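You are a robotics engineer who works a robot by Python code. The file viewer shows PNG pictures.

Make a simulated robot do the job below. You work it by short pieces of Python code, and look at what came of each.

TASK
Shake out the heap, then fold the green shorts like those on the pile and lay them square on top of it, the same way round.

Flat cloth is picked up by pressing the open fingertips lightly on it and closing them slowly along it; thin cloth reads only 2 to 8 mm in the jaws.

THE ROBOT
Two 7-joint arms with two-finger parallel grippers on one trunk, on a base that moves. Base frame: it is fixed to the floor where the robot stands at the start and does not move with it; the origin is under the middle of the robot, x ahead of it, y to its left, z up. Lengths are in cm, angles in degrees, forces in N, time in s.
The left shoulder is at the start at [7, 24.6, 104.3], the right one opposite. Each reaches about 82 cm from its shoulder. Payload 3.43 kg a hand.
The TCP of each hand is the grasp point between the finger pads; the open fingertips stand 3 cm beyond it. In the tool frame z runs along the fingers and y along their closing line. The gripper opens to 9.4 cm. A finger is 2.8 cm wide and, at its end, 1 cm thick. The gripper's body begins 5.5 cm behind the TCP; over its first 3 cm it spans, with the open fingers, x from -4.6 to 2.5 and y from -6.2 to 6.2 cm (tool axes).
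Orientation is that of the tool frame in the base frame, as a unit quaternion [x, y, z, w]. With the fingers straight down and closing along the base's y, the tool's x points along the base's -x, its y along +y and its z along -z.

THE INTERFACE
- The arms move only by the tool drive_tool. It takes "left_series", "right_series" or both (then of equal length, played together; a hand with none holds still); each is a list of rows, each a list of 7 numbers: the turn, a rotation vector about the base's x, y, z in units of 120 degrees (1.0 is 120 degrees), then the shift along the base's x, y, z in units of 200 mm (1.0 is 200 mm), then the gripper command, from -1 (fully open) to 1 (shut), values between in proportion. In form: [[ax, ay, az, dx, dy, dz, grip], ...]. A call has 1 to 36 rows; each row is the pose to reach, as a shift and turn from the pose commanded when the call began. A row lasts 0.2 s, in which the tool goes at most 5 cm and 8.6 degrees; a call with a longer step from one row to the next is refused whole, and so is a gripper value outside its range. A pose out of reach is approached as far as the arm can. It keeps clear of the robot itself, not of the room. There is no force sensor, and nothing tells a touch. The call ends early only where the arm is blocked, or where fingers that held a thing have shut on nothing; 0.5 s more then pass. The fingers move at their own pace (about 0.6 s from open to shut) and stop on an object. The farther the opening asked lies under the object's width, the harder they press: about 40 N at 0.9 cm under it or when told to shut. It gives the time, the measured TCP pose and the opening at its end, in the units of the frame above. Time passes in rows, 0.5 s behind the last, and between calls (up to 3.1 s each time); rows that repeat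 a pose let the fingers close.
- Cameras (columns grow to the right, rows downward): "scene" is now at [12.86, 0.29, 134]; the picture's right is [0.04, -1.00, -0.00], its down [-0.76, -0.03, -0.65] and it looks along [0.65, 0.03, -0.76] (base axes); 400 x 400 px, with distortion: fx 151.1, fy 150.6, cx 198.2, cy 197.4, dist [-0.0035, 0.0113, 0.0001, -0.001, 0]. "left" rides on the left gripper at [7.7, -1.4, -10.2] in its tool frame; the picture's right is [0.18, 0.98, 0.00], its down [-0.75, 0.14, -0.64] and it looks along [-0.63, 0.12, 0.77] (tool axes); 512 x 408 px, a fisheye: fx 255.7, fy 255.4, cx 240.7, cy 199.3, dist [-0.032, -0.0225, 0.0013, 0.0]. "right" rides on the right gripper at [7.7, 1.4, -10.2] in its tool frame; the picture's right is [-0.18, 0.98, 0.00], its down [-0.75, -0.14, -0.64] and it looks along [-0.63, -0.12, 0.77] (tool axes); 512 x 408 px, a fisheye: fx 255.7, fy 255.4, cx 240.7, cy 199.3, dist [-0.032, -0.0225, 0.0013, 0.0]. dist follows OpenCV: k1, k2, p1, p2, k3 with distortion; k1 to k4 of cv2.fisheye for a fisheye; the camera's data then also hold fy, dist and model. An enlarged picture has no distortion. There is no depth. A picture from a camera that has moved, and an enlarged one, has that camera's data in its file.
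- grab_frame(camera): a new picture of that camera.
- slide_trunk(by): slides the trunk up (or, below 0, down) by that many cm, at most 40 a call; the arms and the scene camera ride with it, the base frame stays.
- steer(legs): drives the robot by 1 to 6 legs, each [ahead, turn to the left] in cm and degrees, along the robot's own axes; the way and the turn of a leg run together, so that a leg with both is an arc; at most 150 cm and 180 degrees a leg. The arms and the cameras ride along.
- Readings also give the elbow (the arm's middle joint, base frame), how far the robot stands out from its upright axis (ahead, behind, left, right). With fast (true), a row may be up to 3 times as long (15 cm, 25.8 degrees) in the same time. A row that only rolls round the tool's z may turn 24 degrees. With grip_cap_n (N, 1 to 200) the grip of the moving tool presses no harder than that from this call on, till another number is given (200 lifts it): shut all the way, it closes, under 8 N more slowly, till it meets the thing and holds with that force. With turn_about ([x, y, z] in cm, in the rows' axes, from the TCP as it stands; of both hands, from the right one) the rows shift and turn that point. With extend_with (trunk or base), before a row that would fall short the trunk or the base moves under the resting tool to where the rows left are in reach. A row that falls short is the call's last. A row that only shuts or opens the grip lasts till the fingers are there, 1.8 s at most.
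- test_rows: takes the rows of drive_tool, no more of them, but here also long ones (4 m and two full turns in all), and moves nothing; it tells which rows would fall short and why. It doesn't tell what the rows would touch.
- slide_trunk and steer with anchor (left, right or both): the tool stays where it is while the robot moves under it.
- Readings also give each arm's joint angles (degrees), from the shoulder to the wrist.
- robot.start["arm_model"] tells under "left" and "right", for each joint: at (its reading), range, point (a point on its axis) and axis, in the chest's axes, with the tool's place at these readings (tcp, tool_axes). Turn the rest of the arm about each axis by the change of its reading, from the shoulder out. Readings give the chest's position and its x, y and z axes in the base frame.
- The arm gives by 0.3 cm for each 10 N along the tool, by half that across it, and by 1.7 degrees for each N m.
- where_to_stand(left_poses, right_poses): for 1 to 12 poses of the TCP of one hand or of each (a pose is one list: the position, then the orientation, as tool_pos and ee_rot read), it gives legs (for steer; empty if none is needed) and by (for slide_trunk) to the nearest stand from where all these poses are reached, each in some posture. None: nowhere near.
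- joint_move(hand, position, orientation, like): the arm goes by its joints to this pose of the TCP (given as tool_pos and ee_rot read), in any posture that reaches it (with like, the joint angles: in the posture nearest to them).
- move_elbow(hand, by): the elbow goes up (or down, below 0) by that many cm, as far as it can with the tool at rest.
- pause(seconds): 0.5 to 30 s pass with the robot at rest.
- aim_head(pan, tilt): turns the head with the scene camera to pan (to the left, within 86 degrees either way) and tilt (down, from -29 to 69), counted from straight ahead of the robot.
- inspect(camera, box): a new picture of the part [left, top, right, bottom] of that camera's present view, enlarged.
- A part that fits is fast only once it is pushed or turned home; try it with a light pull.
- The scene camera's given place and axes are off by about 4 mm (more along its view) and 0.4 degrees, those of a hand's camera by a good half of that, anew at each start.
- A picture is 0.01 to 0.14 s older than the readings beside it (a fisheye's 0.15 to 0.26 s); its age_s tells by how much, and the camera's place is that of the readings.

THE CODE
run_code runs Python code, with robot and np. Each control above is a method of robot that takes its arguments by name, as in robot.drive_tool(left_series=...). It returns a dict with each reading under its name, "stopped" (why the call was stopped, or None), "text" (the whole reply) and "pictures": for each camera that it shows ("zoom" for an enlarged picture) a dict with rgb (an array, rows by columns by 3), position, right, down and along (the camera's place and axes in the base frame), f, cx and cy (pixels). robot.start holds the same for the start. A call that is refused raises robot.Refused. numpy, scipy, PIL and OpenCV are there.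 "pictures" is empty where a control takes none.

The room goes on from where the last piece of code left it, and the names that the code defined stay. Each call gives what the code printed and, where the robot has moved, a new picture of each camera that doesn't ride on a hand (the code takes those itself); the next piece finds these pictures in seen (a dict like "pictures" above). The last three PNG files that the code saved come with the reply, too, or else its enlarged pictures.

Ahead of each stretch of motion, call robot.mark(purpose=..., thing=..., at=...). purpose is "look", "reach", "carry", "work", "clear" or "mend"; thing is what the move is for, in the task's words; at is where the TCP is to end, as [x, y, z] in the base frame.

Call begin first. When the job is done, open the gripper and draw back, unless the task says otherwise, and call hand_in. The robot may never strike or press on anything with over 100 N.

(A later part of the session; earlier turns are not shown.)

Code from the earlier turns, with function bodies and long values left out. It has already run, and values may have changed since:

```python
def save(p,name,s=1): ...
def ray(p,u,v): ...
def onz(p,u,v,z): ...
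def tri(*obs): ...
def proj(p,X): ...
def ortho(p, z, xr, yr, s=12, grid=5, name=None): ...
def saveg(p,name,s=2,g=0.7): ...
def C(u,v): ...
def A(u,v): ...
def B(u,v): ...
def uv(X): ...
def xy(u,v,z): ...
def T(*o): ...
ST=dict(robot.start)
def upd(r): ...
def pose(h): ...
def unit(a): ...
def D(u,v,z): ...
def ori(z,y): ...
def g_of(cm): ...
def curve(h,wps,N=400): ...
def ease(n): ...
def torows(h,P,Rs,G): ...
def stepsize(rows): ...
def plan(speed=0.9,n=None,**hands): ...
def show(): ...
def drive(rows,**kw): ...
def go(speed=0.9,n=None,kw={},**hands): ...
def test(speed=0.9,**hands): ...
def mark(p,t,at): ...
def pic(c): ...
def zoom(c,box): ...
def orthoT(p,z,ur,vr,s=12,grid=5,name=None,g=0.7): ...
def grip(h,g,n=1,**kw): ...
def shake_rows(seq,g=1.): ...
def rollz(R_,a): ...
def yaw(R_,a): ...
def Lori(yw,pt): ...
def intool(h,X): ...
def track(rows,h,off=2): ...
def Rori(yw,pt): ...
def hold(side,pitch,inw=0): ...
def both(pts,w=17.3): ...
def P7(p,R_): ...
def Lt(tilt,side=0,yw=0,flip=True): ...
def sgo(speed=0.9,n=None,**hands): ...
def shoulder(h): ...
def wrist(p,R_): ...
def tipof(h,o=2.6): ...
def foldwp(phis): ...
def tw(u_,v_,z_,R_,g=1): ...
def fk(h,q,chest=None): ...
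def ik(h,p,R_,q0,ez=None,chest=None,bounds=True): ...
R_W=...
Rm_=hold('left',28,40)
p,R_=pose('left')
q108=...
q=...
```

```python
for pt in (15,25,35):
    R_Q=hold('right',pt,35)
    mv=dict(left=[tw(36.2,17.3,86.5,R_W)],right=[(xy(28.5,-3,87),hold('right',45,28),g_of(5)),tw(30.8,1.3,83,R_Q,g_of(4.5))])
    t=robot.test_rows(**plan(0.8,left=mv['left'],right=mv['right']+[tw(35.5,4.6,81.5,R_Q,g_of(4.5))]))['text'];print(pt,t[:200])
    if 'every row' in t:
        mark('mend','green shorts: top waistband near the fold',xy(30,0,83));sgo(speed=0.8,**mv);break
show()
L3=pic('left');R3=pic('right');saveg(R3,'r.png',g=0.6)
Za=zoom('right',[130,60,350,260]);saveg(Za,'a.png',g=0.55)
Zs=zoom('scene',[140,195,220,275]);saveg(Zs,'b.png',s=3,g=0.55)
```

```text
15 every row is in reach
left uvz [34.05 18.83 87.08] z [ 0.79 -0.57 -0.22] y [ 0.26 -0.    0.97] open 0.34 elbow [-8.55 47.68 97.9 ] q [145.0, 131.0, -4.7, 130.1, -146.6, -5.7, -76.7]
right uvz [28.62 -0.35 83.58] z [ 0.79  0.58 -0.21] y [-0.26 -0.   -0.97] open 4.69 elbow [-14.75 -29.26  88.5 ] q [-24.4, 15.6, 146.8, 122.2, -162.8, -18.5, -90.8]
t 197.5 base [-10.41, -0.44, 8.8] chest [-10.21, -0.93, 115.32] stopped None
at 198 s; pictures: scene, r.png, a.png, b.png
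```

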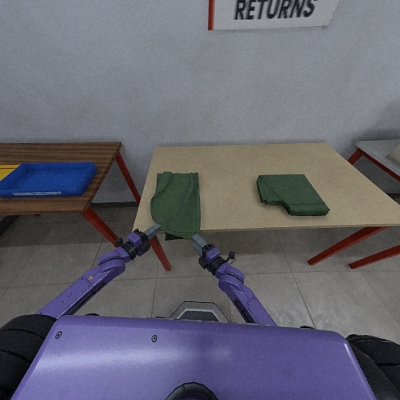

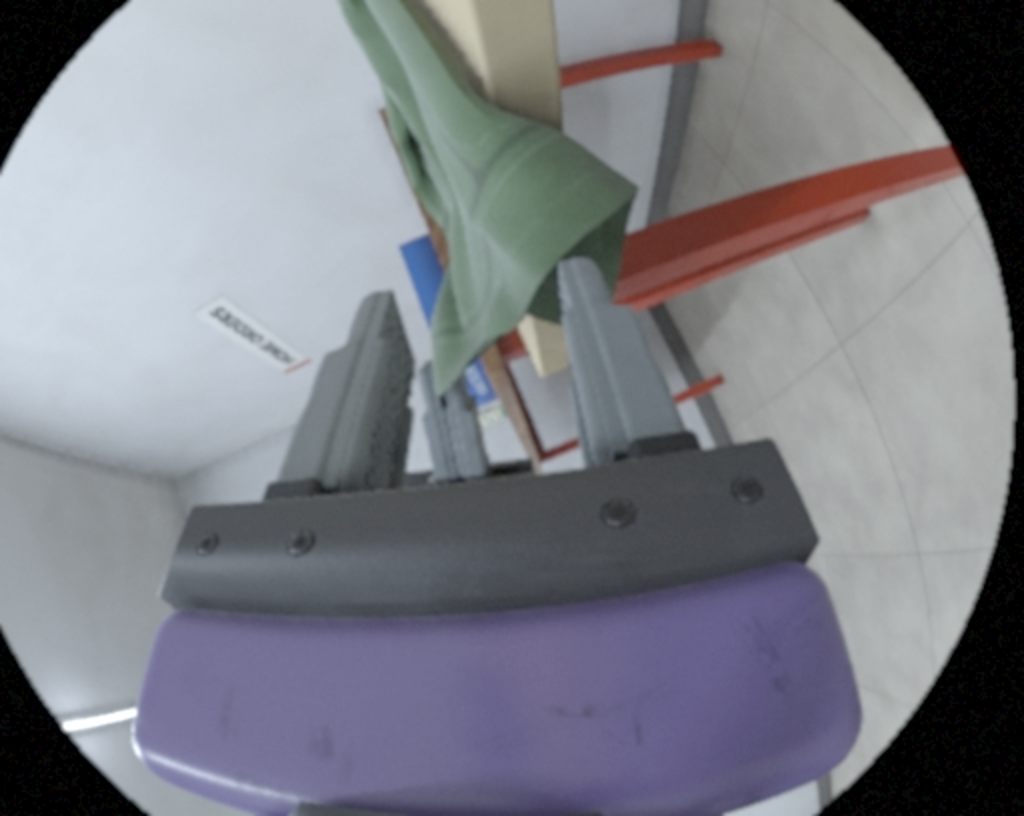

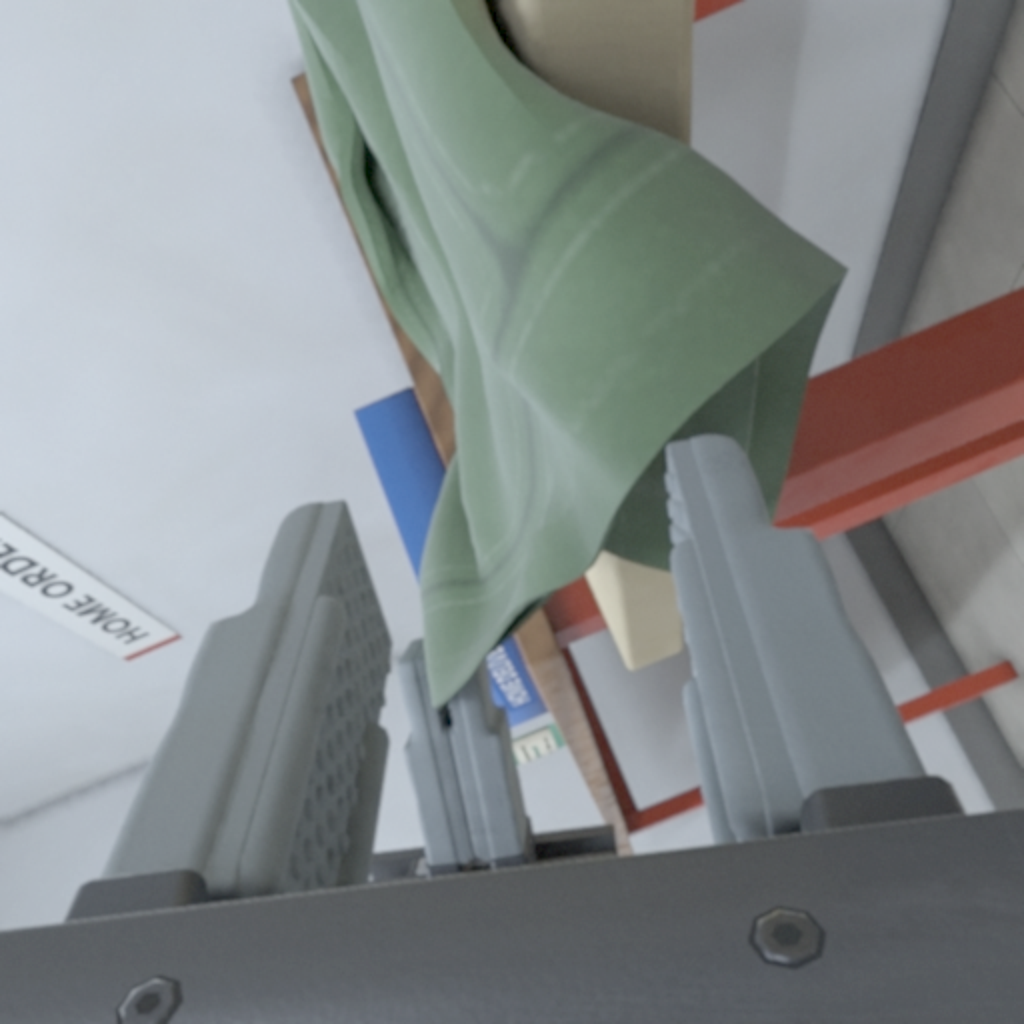

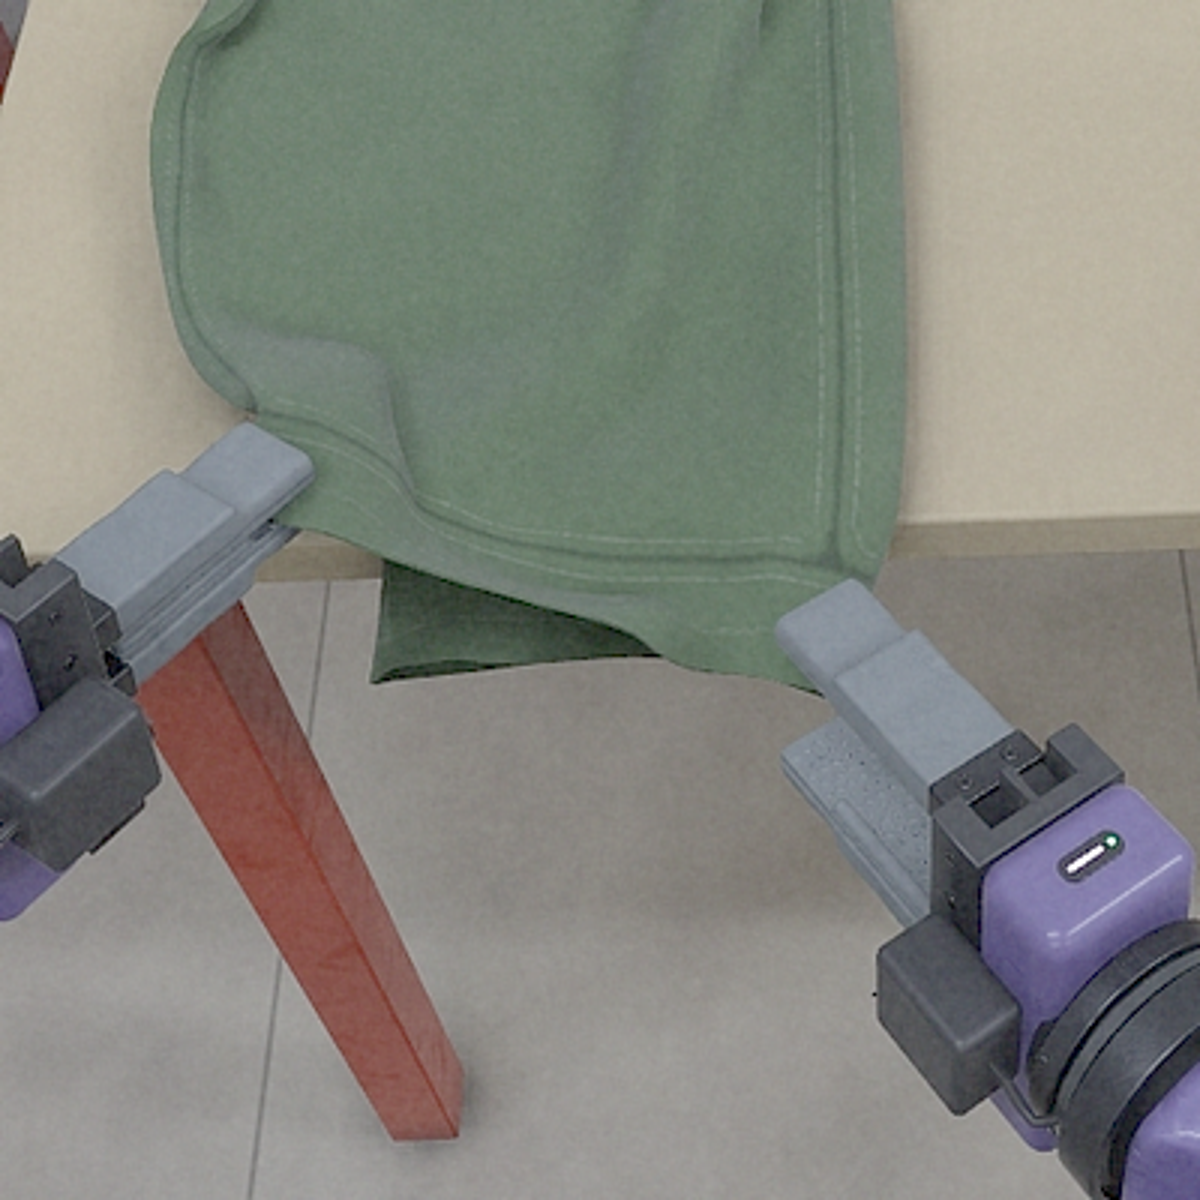

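```python
def match(pa,pts,sa,pb,poly,sb):
    poly=np.array(poly,float);s=np.r_[0,np.cumsum(np.linalg.norm(np.diff(poly,axis=0),axis=1))];ss=np.arange(0,s[-1],3.)
    cand=np.stack([np.interp(ss,s,poly[:,0]),np.interp(ss,s,poly[:,1])],1)
    for a in pts:
        rs=[tri((pa,a[0]/sa,a[1]/sa),(pb,c[0]/sb,c[1]/sb)) for c in cand];i=int(np.argmin([r[1][0] for r in rs]))
        print(a,cand[i].round(),uv(rs[i][0]),rs[i][1])
match(Zs,[(400,562),(500,595),(580,615),(640,640),(680,665),(760,675),(820,692)],3,Za,[(440,705),(500,640),(545,595),(585,572),(600,550),(620,495),(680,425),(760,350),(846,270)],2)
print('bottom',T((Zs,373/3,683/3),(L3,*proj(L3,xy(34.9,15.5,75.7))[0])))
Zl=zoom('left',[60,60,300,300]);saveg(Zl,'a.png',g=0.55)
```

```text
(400, 562) [616. 505.] [37.36 14.78 79.27] [0.01, 0.01]
(500, 595) [621. 494.] [36.01 11.45 79.51] [0.0, 0.0]
(580, 615) [674. 432.] [35.9   9.09 78.08] [0.05, 0.05]
(640, 640) [676. 430.] [34.83  7.09 78.49] [0.01, 0.01]
(680, 665) [615. 508.] [32.96  5.64 80.63] [0.0, 0.0]
(760, 675) [672. 435.] [32.91  3.31 79.54] [0.15, 0.15]
(820, 692) [674. 432.] [32.05  1.5  79.94] [0.22, 0.22]
bottom (array([30.41, 23.21, 75.99]), array([34.8 , 15.89, 75.99]), [0.03, 0.03])
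at 198 s; pictures: a.png
```

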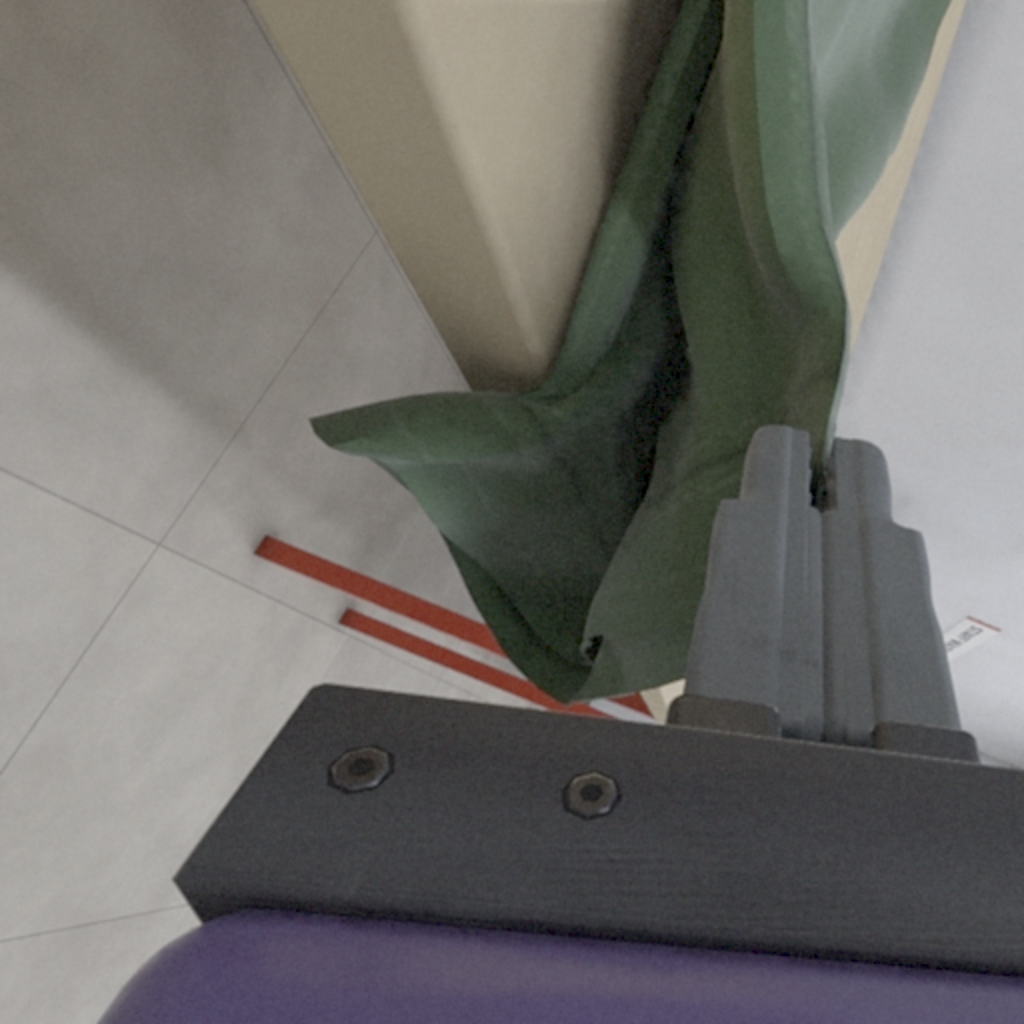

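```python
if sgo(speed=0.45,right=[tw(31.8,6.5,82.2,R_Q,g_of(4.8)),tw(35.1,8.6,81.8,R_Q,g_of(4.8)),tw(35.3,6,81.7,R_Q,g_of(4.8)),tw(35.3,3.6,81.6,R_Q,g_of(4.8))]):
    show()
    Za=zoom('right',[130,60,350,260]);saveg(Za,'a.png',g=0.55)
    Zs=zoom('scene',[140,195,220,275]);saveg(Zs,'b.png',s=2,g=0.55)
    Zl=zoom('left',[60,60,300,300]);saveg(Zl,'c.png',g=0.55)
```

```text
left uvz [34.05 18.88 87.1 ] z [ 0.79 -0.57 -0.21] y [ 0.26 -0.    0.97] open 0.34 elbow [-8.55 47.68 98.  ] q [145.0, 130.9, -4.7, 130.1, -146.6, -5.7, -76.8]
right uvz [33.05  2.02 82.23] z [ 0.79  0.57 -0.22] y [-0.27  0.   -0.96] open 4.67 elbow [-11.22 -25.45  87.  ] q [-17.2, 7.5, 147.0, 112.4, -157.5, -20.4, -96.9]
t 200.1 base [-10.41, -0.44, 8.8] chest [-10.22, -0.91, 115.33] stopped None
at 200 s; pictures: scene, a.png, b.png, c.png
```

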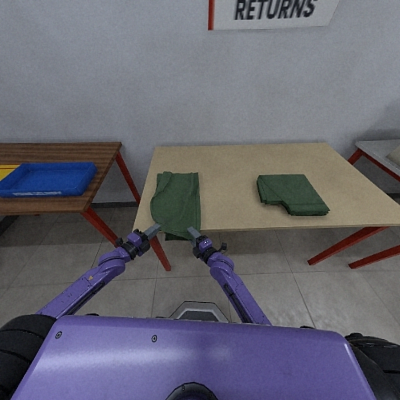

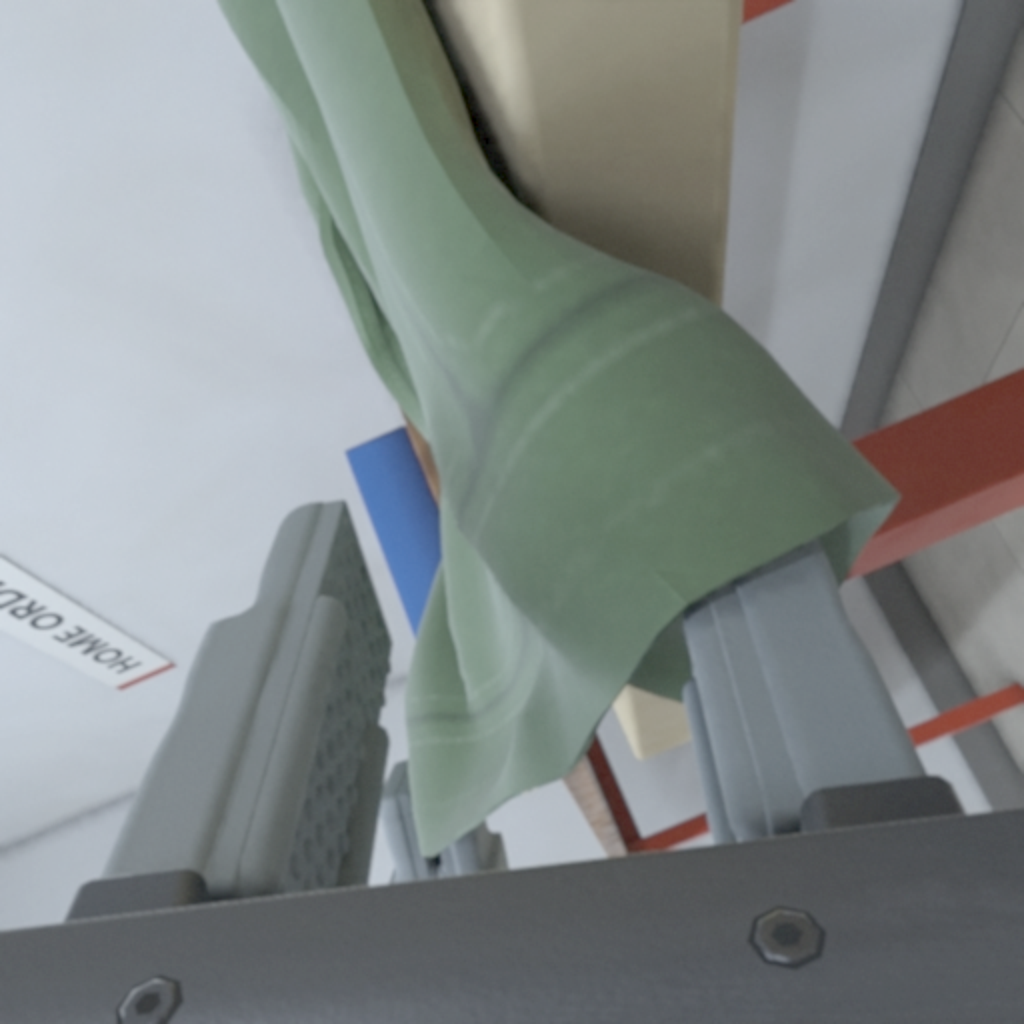

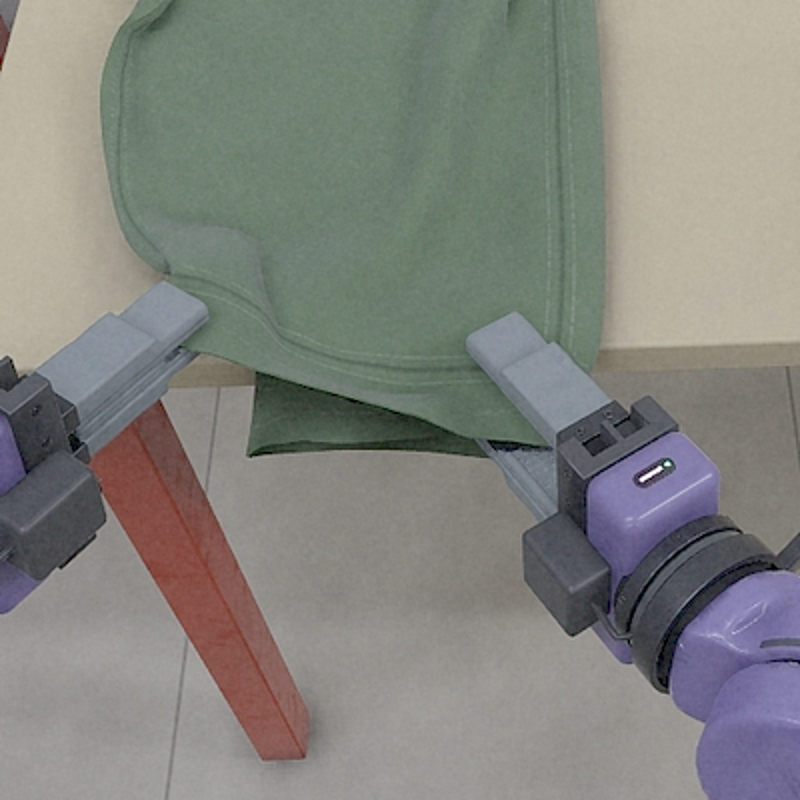

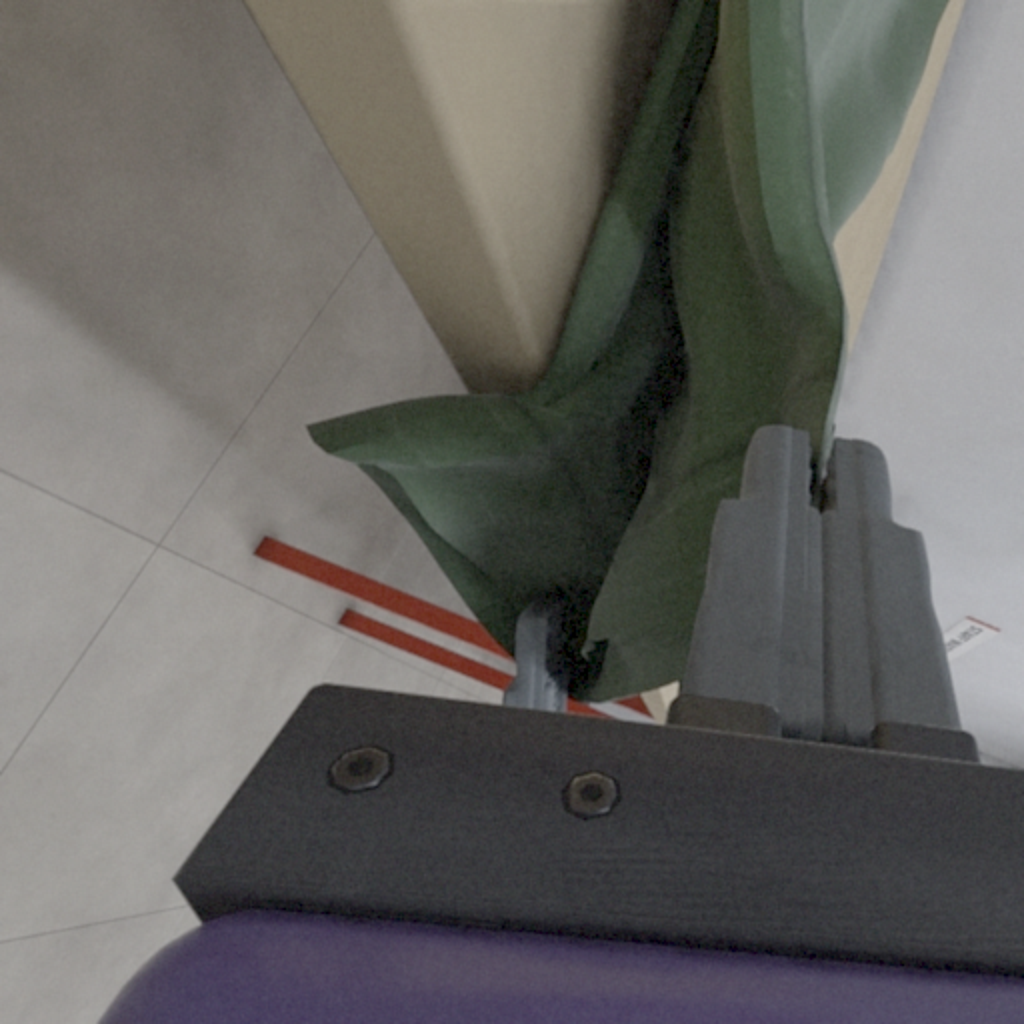

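```python
p,R_=pose('right');go(n=4,right=[(p+xy(0,0,0.2),R_,1)]);print(ST['right_opening'])
mark('mend','green shorts: shift the top half to even the fold',xy(33,-2.3,83))
if sgo(speed=0.35,left=[tw(36.0,15,85.5,R_W),tw(35.7,13.9,82.3,R_W)],right=[tw(35.4,1,83.8,R_Q),tw(35.3,-0.9,82.5,R_Q)]):
    show()
    Za=zoom('right',[130,60,350,260]);saveg(Za,'a.png',g=0.55)
    Zs=zoom('scene',[125,150,235,260]);orthoT(Zs,81,(28,88),(-12,32),s=20,name='o.png',g=0.55)
    Zl=zoom('left',[60,60,300,300]);saveg(Zl,'c.png',g=0.55)
```

```text
0.66
left uvz [33.45 15.49 82.93] z [ 0.79 -0.57 -0.21] y [ 0.25 -0.    0.97] open 0.34 elbow [-9.15 44.12 94.4 ] q [149.8, 139.9, -13.9, 124.1, -144.9, -4.1, -89.6]
right uvz [33.06 -2.51 83.17] z [ 0.79  0.58 -0.21] y [-0.26 -0.   -0.97] open 0.66 elbow [-10.01 -31.87  87.9 ] q [-14.5, 20.4, 146.9, 117.4, -160.0, -18.8, -83.6]
t 203.1 base [-10.41, -0.44, 8.8] chest [-10.21, -0.9, 115.35] stopped None
at 203 s; pictures: scene, a.png, o.png, c.png
```

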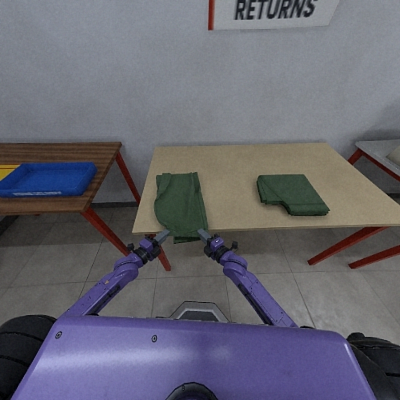

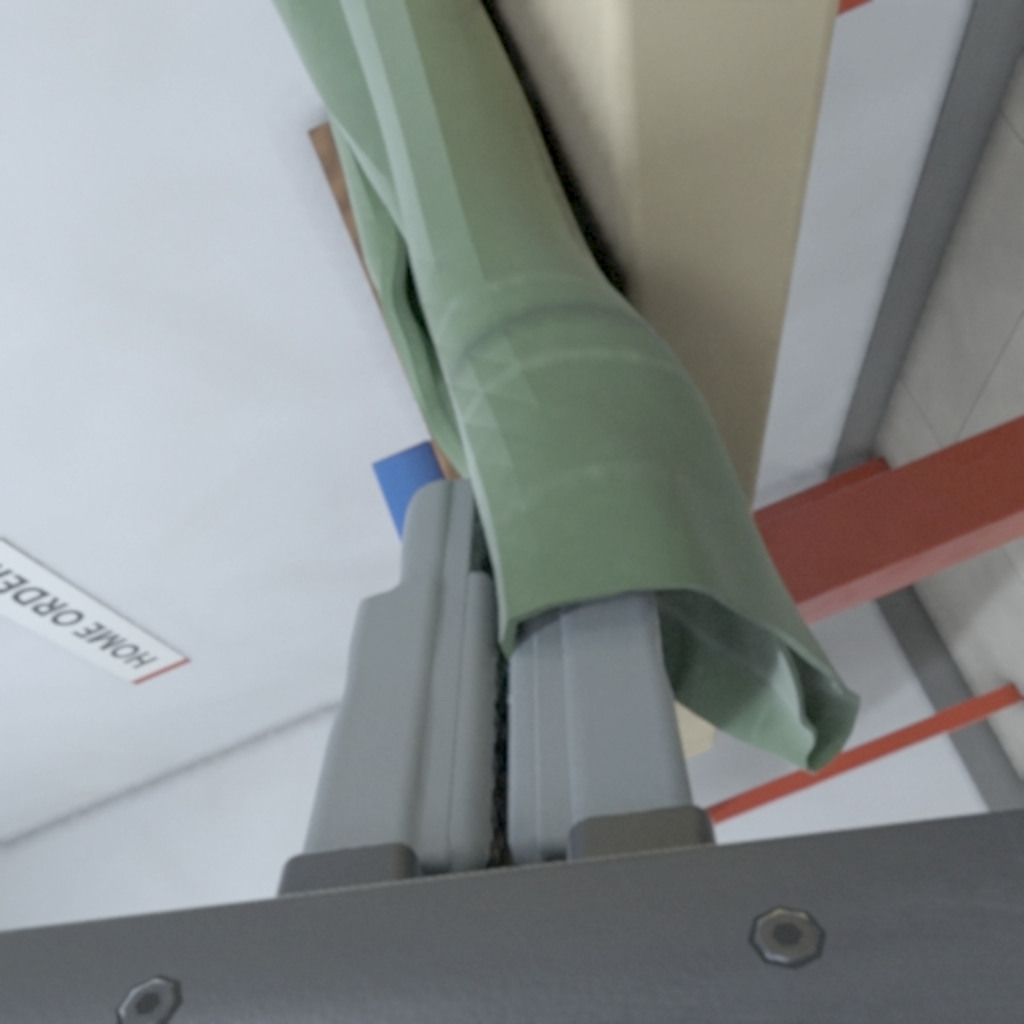

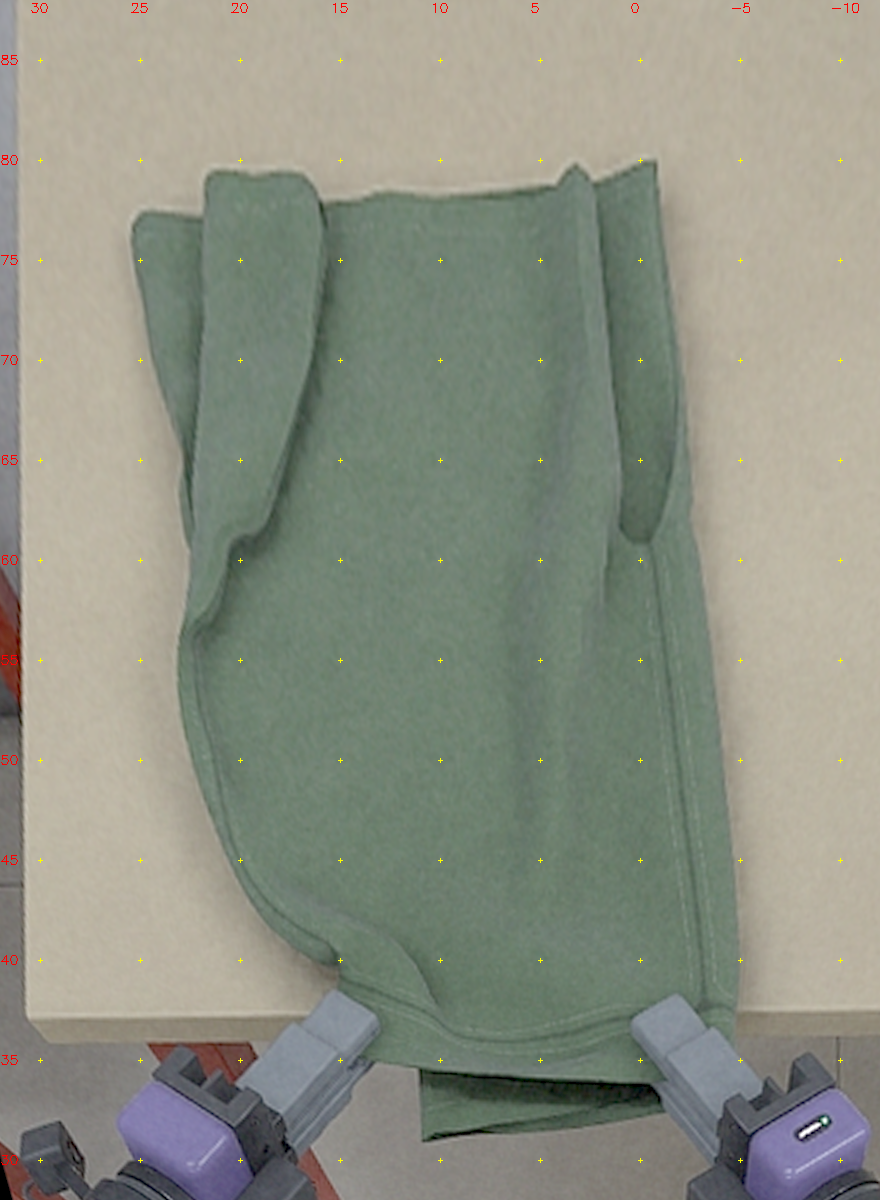

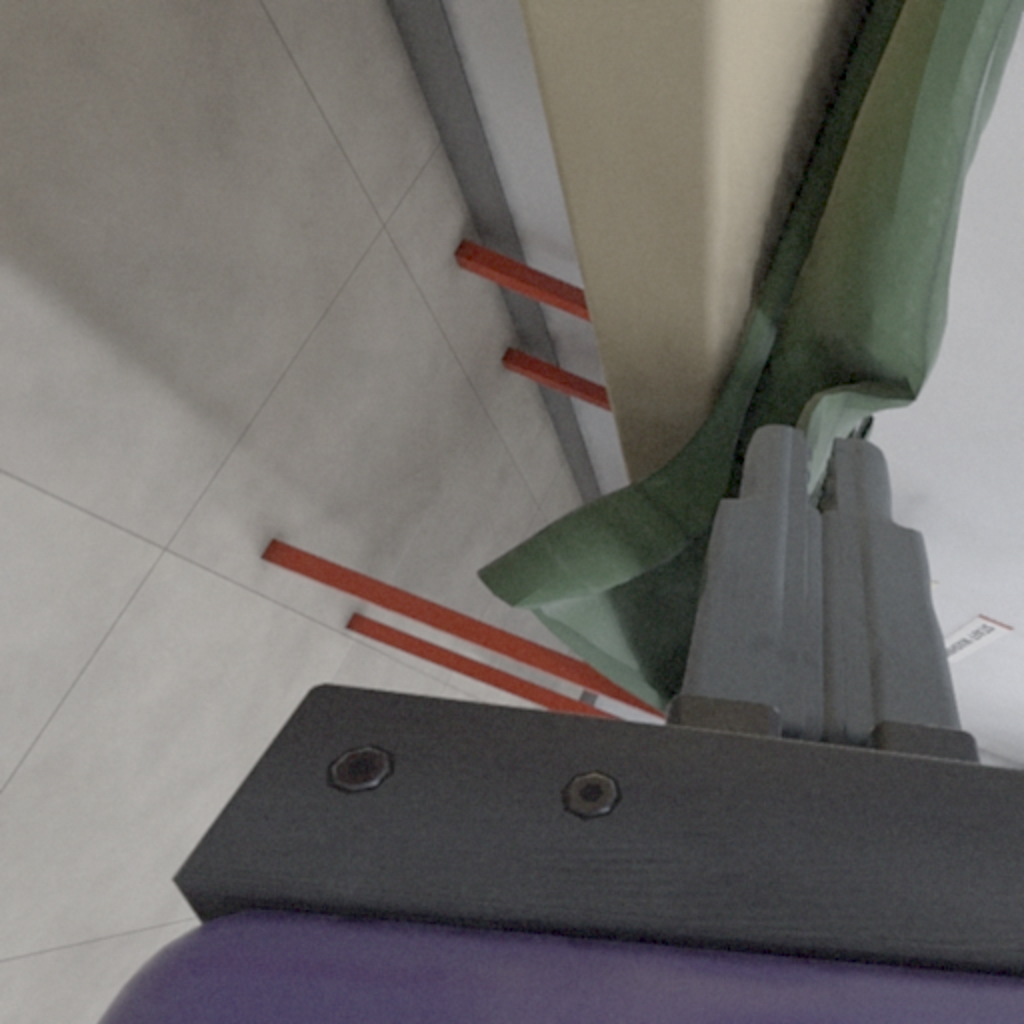

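```python
print('bottom corner',T((Zl,479/2,573/2),(Zs,*proj(Zs,xy(31,10.9,81))[0])))
def rawrows(h,wps):
    return torows(h,[w[0] for w in wps],[w[1] for w in wps],[1]*len(wps))
def tpath(h,wps,n=34):
    L_,f=curve(h,wps);return robot.test_rows(**{h+'_series':torows(h,*f(np.arange(1,n+1)/n))})['text']
for nm,wps in dict(
 a=[tw(40,14,95,hold('left',25,35)),tw(48,14,115,hold('left',35,35)),tw(52,14,133,hold('left',40,35))],
 b=[tw(36,22,90,hold('left',45,35)),tw(42,22,105,hold('left',55,30)),tw(52,14,133,hold('left',40,35))],
 c=[tw(35,24,88,hold('left',35,40)),tw(38,26,100,hold('left',45,40)),tw(52,14,133,hold('left',40,35))],
 d=[tw(33,20,88,hold('left',45,35)),tw(36,20,96,hold('left',60,30)),tw(52,14,133,hold('left',40,35))],
 ).items(): print(nm,tpath('left',wps)[:260])
print('R',tpath('right',[tw(40,-1,95,hold('right',25,35)),tw(48,-1,115,hold('right',35,35)),tw(52,-1,133,hold('right',40,35))])[:260])
```

```text
bottom corner (array([29.24, 18.52, 76.51]), array([32.62, 11.58, 76.51]), [0.34, 0.34])
a left hand would fall short: row 11, 12, 13, 14, 15, 16, 17, 18, 19, 20, 21, 22, 23, 24, 25, 26, 27, 28, 29, 30, 31, 32, 33, 34 (row 11: joint 1, 2 at its end (1 is at the shoulder); short by 1.4 cm and 1.0 degrees; another posture of the arm reaches the last p
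b every row is in reach
c every row is in reach
d every row is in reach
R every row is in reach
at 203 s; pictures: scene
```

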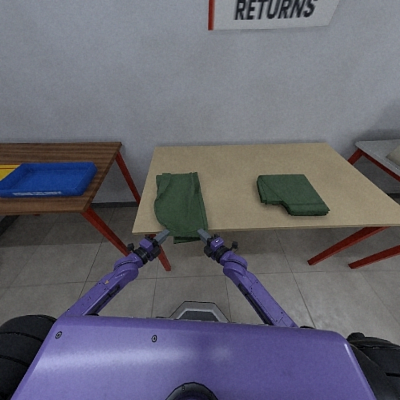

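```python
show()
ps=pic('scene'); pl=pic('left'); pr=pic('right')
saveg(ps,'s.png',s=2); saveg(pl,'l.png',s=2); saveg(pr,'r.png',s=2)
import inspect as _i
```

```text
left uvz [33.45 15.49 82.93] z [ 0.79 -0.57 -0.21] y [ 0.25 -0.    0.97] open 0.34 elbow [-9.15 44.12 94.4 ] q [149.8, 139.9, -13.9, 124.1, -144.9, -4.1, -89.6]
right uvz [33.06 -2.51 83.17] z [ 0.79  0.58 -0.21] y [-0.26 -0.   -0.97] open 0.66 elbow [-10.01 -31.87  87.9 ] q [-14.5, 20.4, 146.9, 117.4, -160.0, -18.8, -83.6]
t 203.1 base [-10.41, -0.44, 8.8] chest [-10.21, -0.9, 115.35] stopped None
at 203 s; pictures: s.png, l.png, r.png
```

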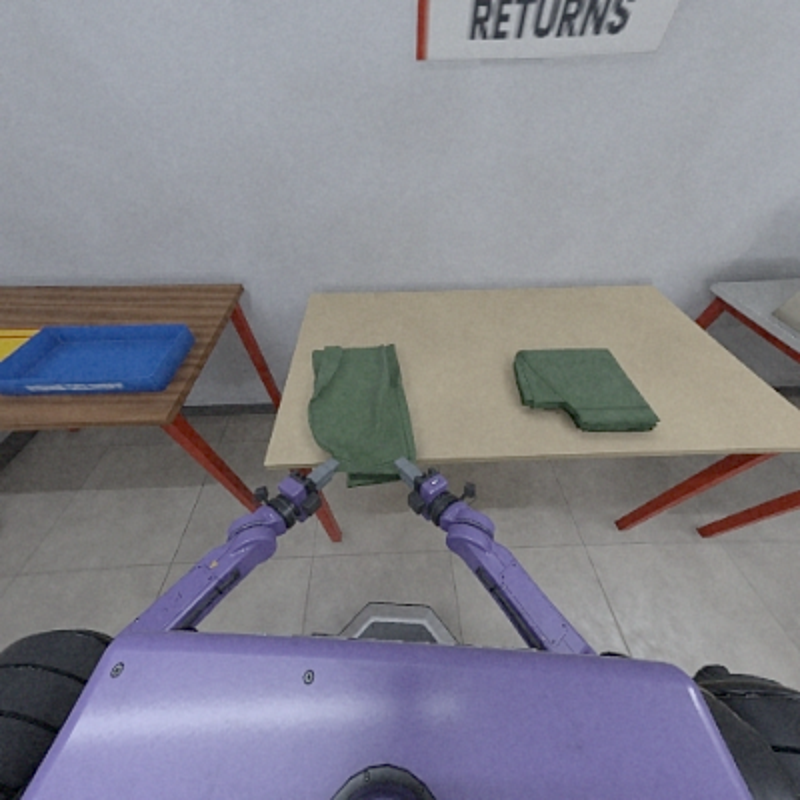

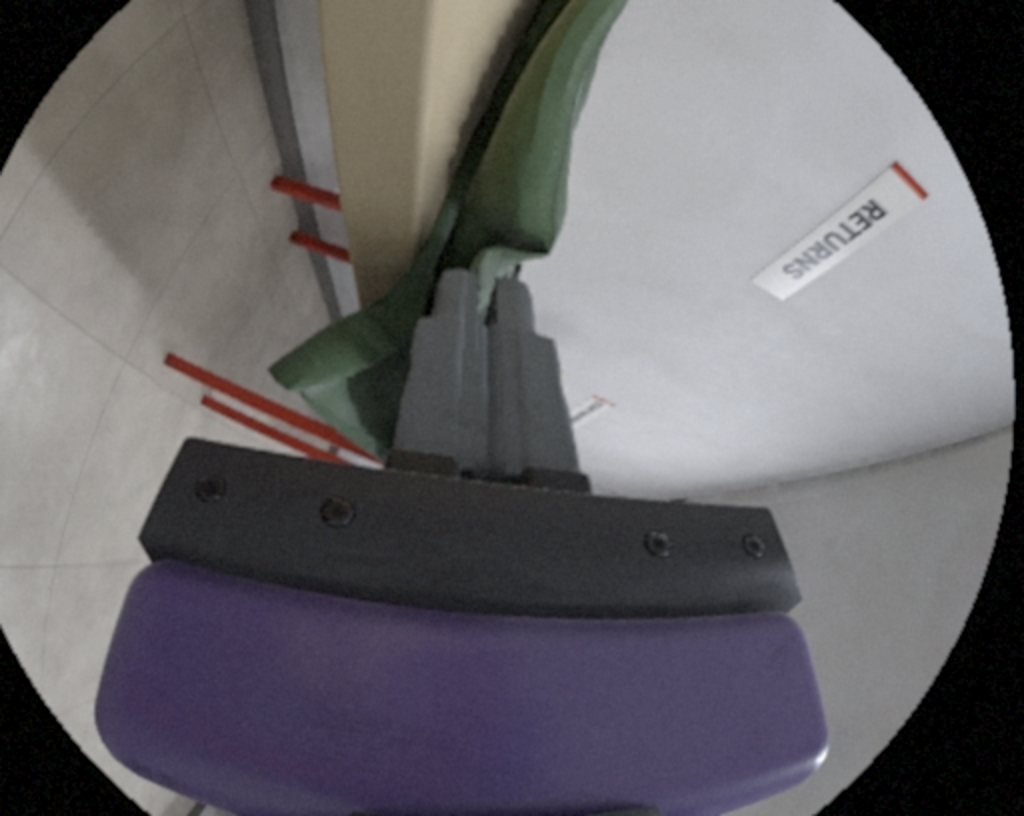

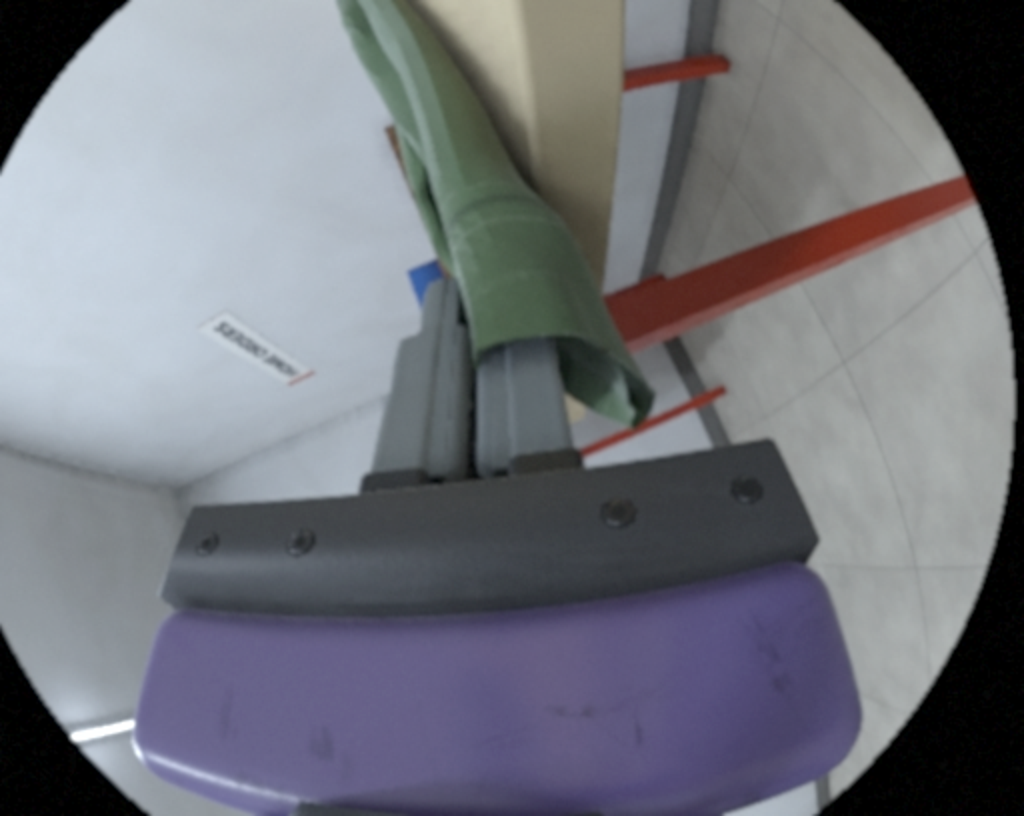

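```python
z1=zoom('scene',[140,160,230,250]); saveg(z1,'a.png',s=1)
z2=zoom('scene',[250,155,340,235]); saveg(z2,'b.png',s=1)
z3=zoom('left',[110,80,310,260]); saveg(z3,'c.png',s=1)
print(z1['rgb'].shape)
```

```text
(400, 400, 3)
at 203 s; pictures: a.png, b.png, c.png
```

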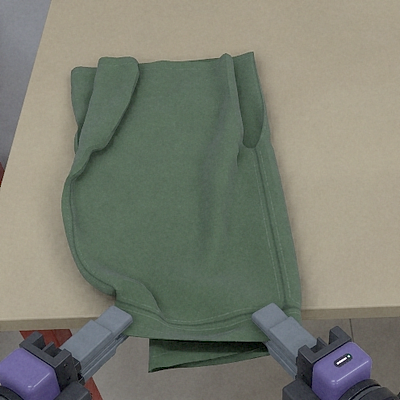

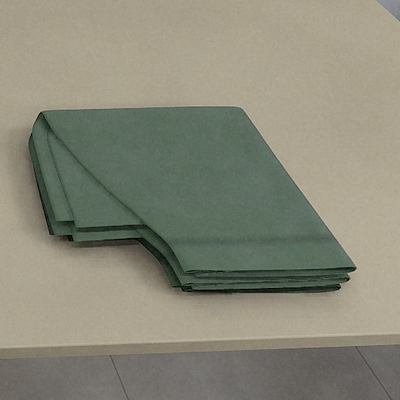

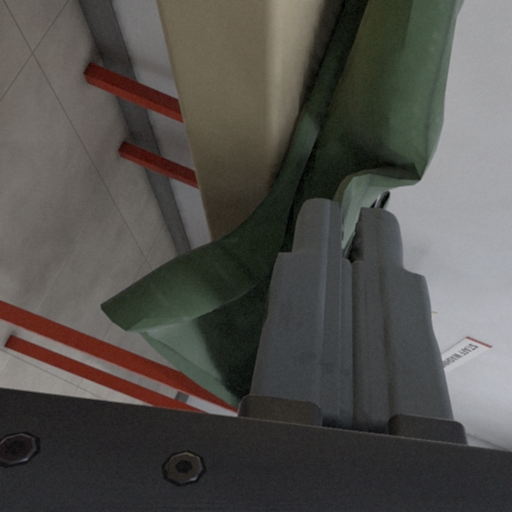

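```python
mark('work','green shorts',xy(33.2,13.7,81.9))
r=sgo(0.5,left=[tw(35.4,12.1,81.3,R_W,1)])
mark('reach','green shorts',xy(29.5,17,81))
grip('left',g_of(2.2),2)
r=sgo(0.5,left=[tw(33.4,13.6,81.2,R_W,g_of(2.4)),tw(31.3,15.2,80.6,R_W,g_of(4.5))])
show()
pl=pic('left');saveg(pl,'l.png',s=2)
z1=zoom('scene',[150,200,220,260]); saveg(z1,'a.png',s=2)
z3=zoom('left',[110,60,330,260]); saveg(z3,'c.png',s=2)
```

```text
left uvz [29.07 16.83 81.16] z [ 0.79 -0.57 -0.21] y [0.26 0.   0.97] open 4.54 elbow [-11.62  45.91  97.2 ] q [139.9, 136.0, -12.3, 125.9, -134.2, 4.8, -105.6]
right uvz [33.09 -2.54 83.13] z [ 0.79  0.58 -0.21] y [-0.26 -0.   -0.97] open 0.66 elbow [-10.03 -31.97  87.9 ] q [-14.5, 20.5, 146.9, 117.4, -159.9, -18.8, -83.5]
t 215.3 base [-10.41, -0.44, 8.8] chest [-10.2, -0.87, 115.32] stopped None
at 216 s; pictures: scene, l.png, a.png, c.png
```

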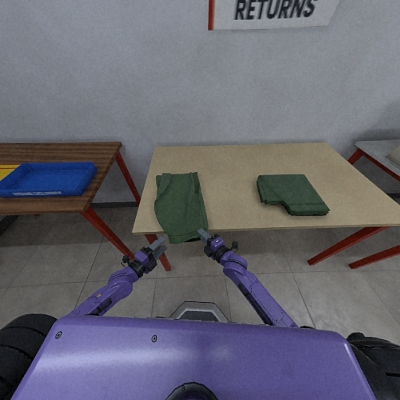

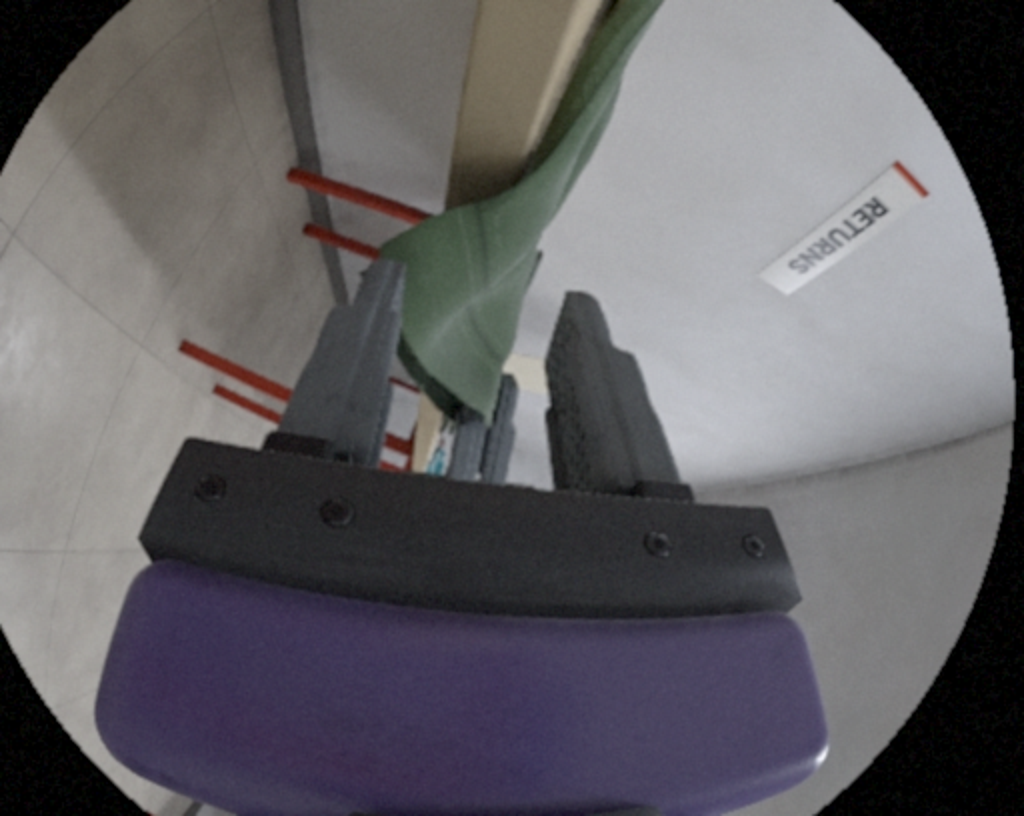

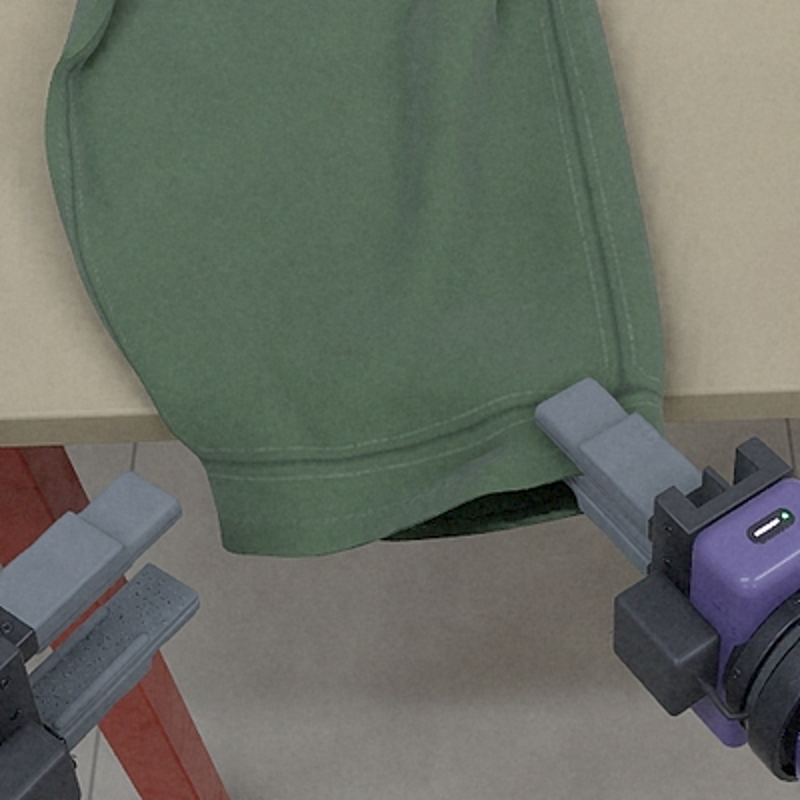

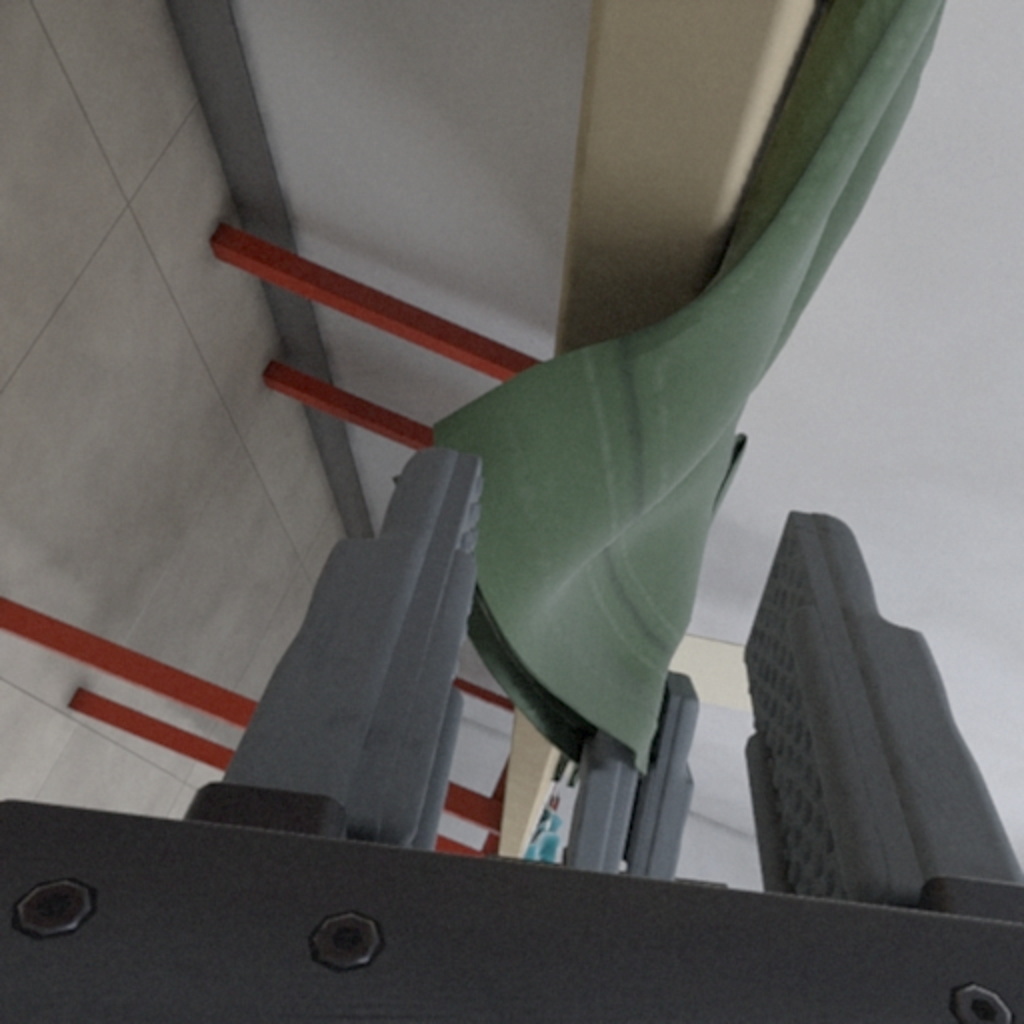

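```python
print(T((z1,225/2,548/2),(z3,435/2,428/2)))
print(T((z1,205/2,465/2),(z3,628/2,338/2)))
pr=pic('right');saveg(pr,'r.png',s=2)
z4=zoom('right',[210,100,370,240]); saveg(z4,'c.png',s=2)
print(uv(z3['position']), uv(pr['position']))
for vv in (12,11,10,9,8):
    o=z3['position'];d=ray(z3,395/2,478/2); 
    d=d[1] if isinstance(d,tuple) else d
    t=(vv-uv(o)[1])/(uv(o+d)-uv(o))[1];print(uv(o+t*d))
```

```text
(array([29.53, 20.4 , 76.42]), array([33.32, 13.35, 76.42]), [0.04, 0.04])
(array([31.94, 21.75, 78.93]), array([35.97, 14.13, 78.93]), [0.11, 0.11])
[24.9  28.97 80.85] [ 28.81 -14.74  82.8 ]
[32.68 12.   75.79]
[33.14 11.   75.49]
[33.6  10.   75.19]
[34.06  9.   74.89]
[34.52  8.   74.59]
at 216 s; pictures: r.png, c.png
```

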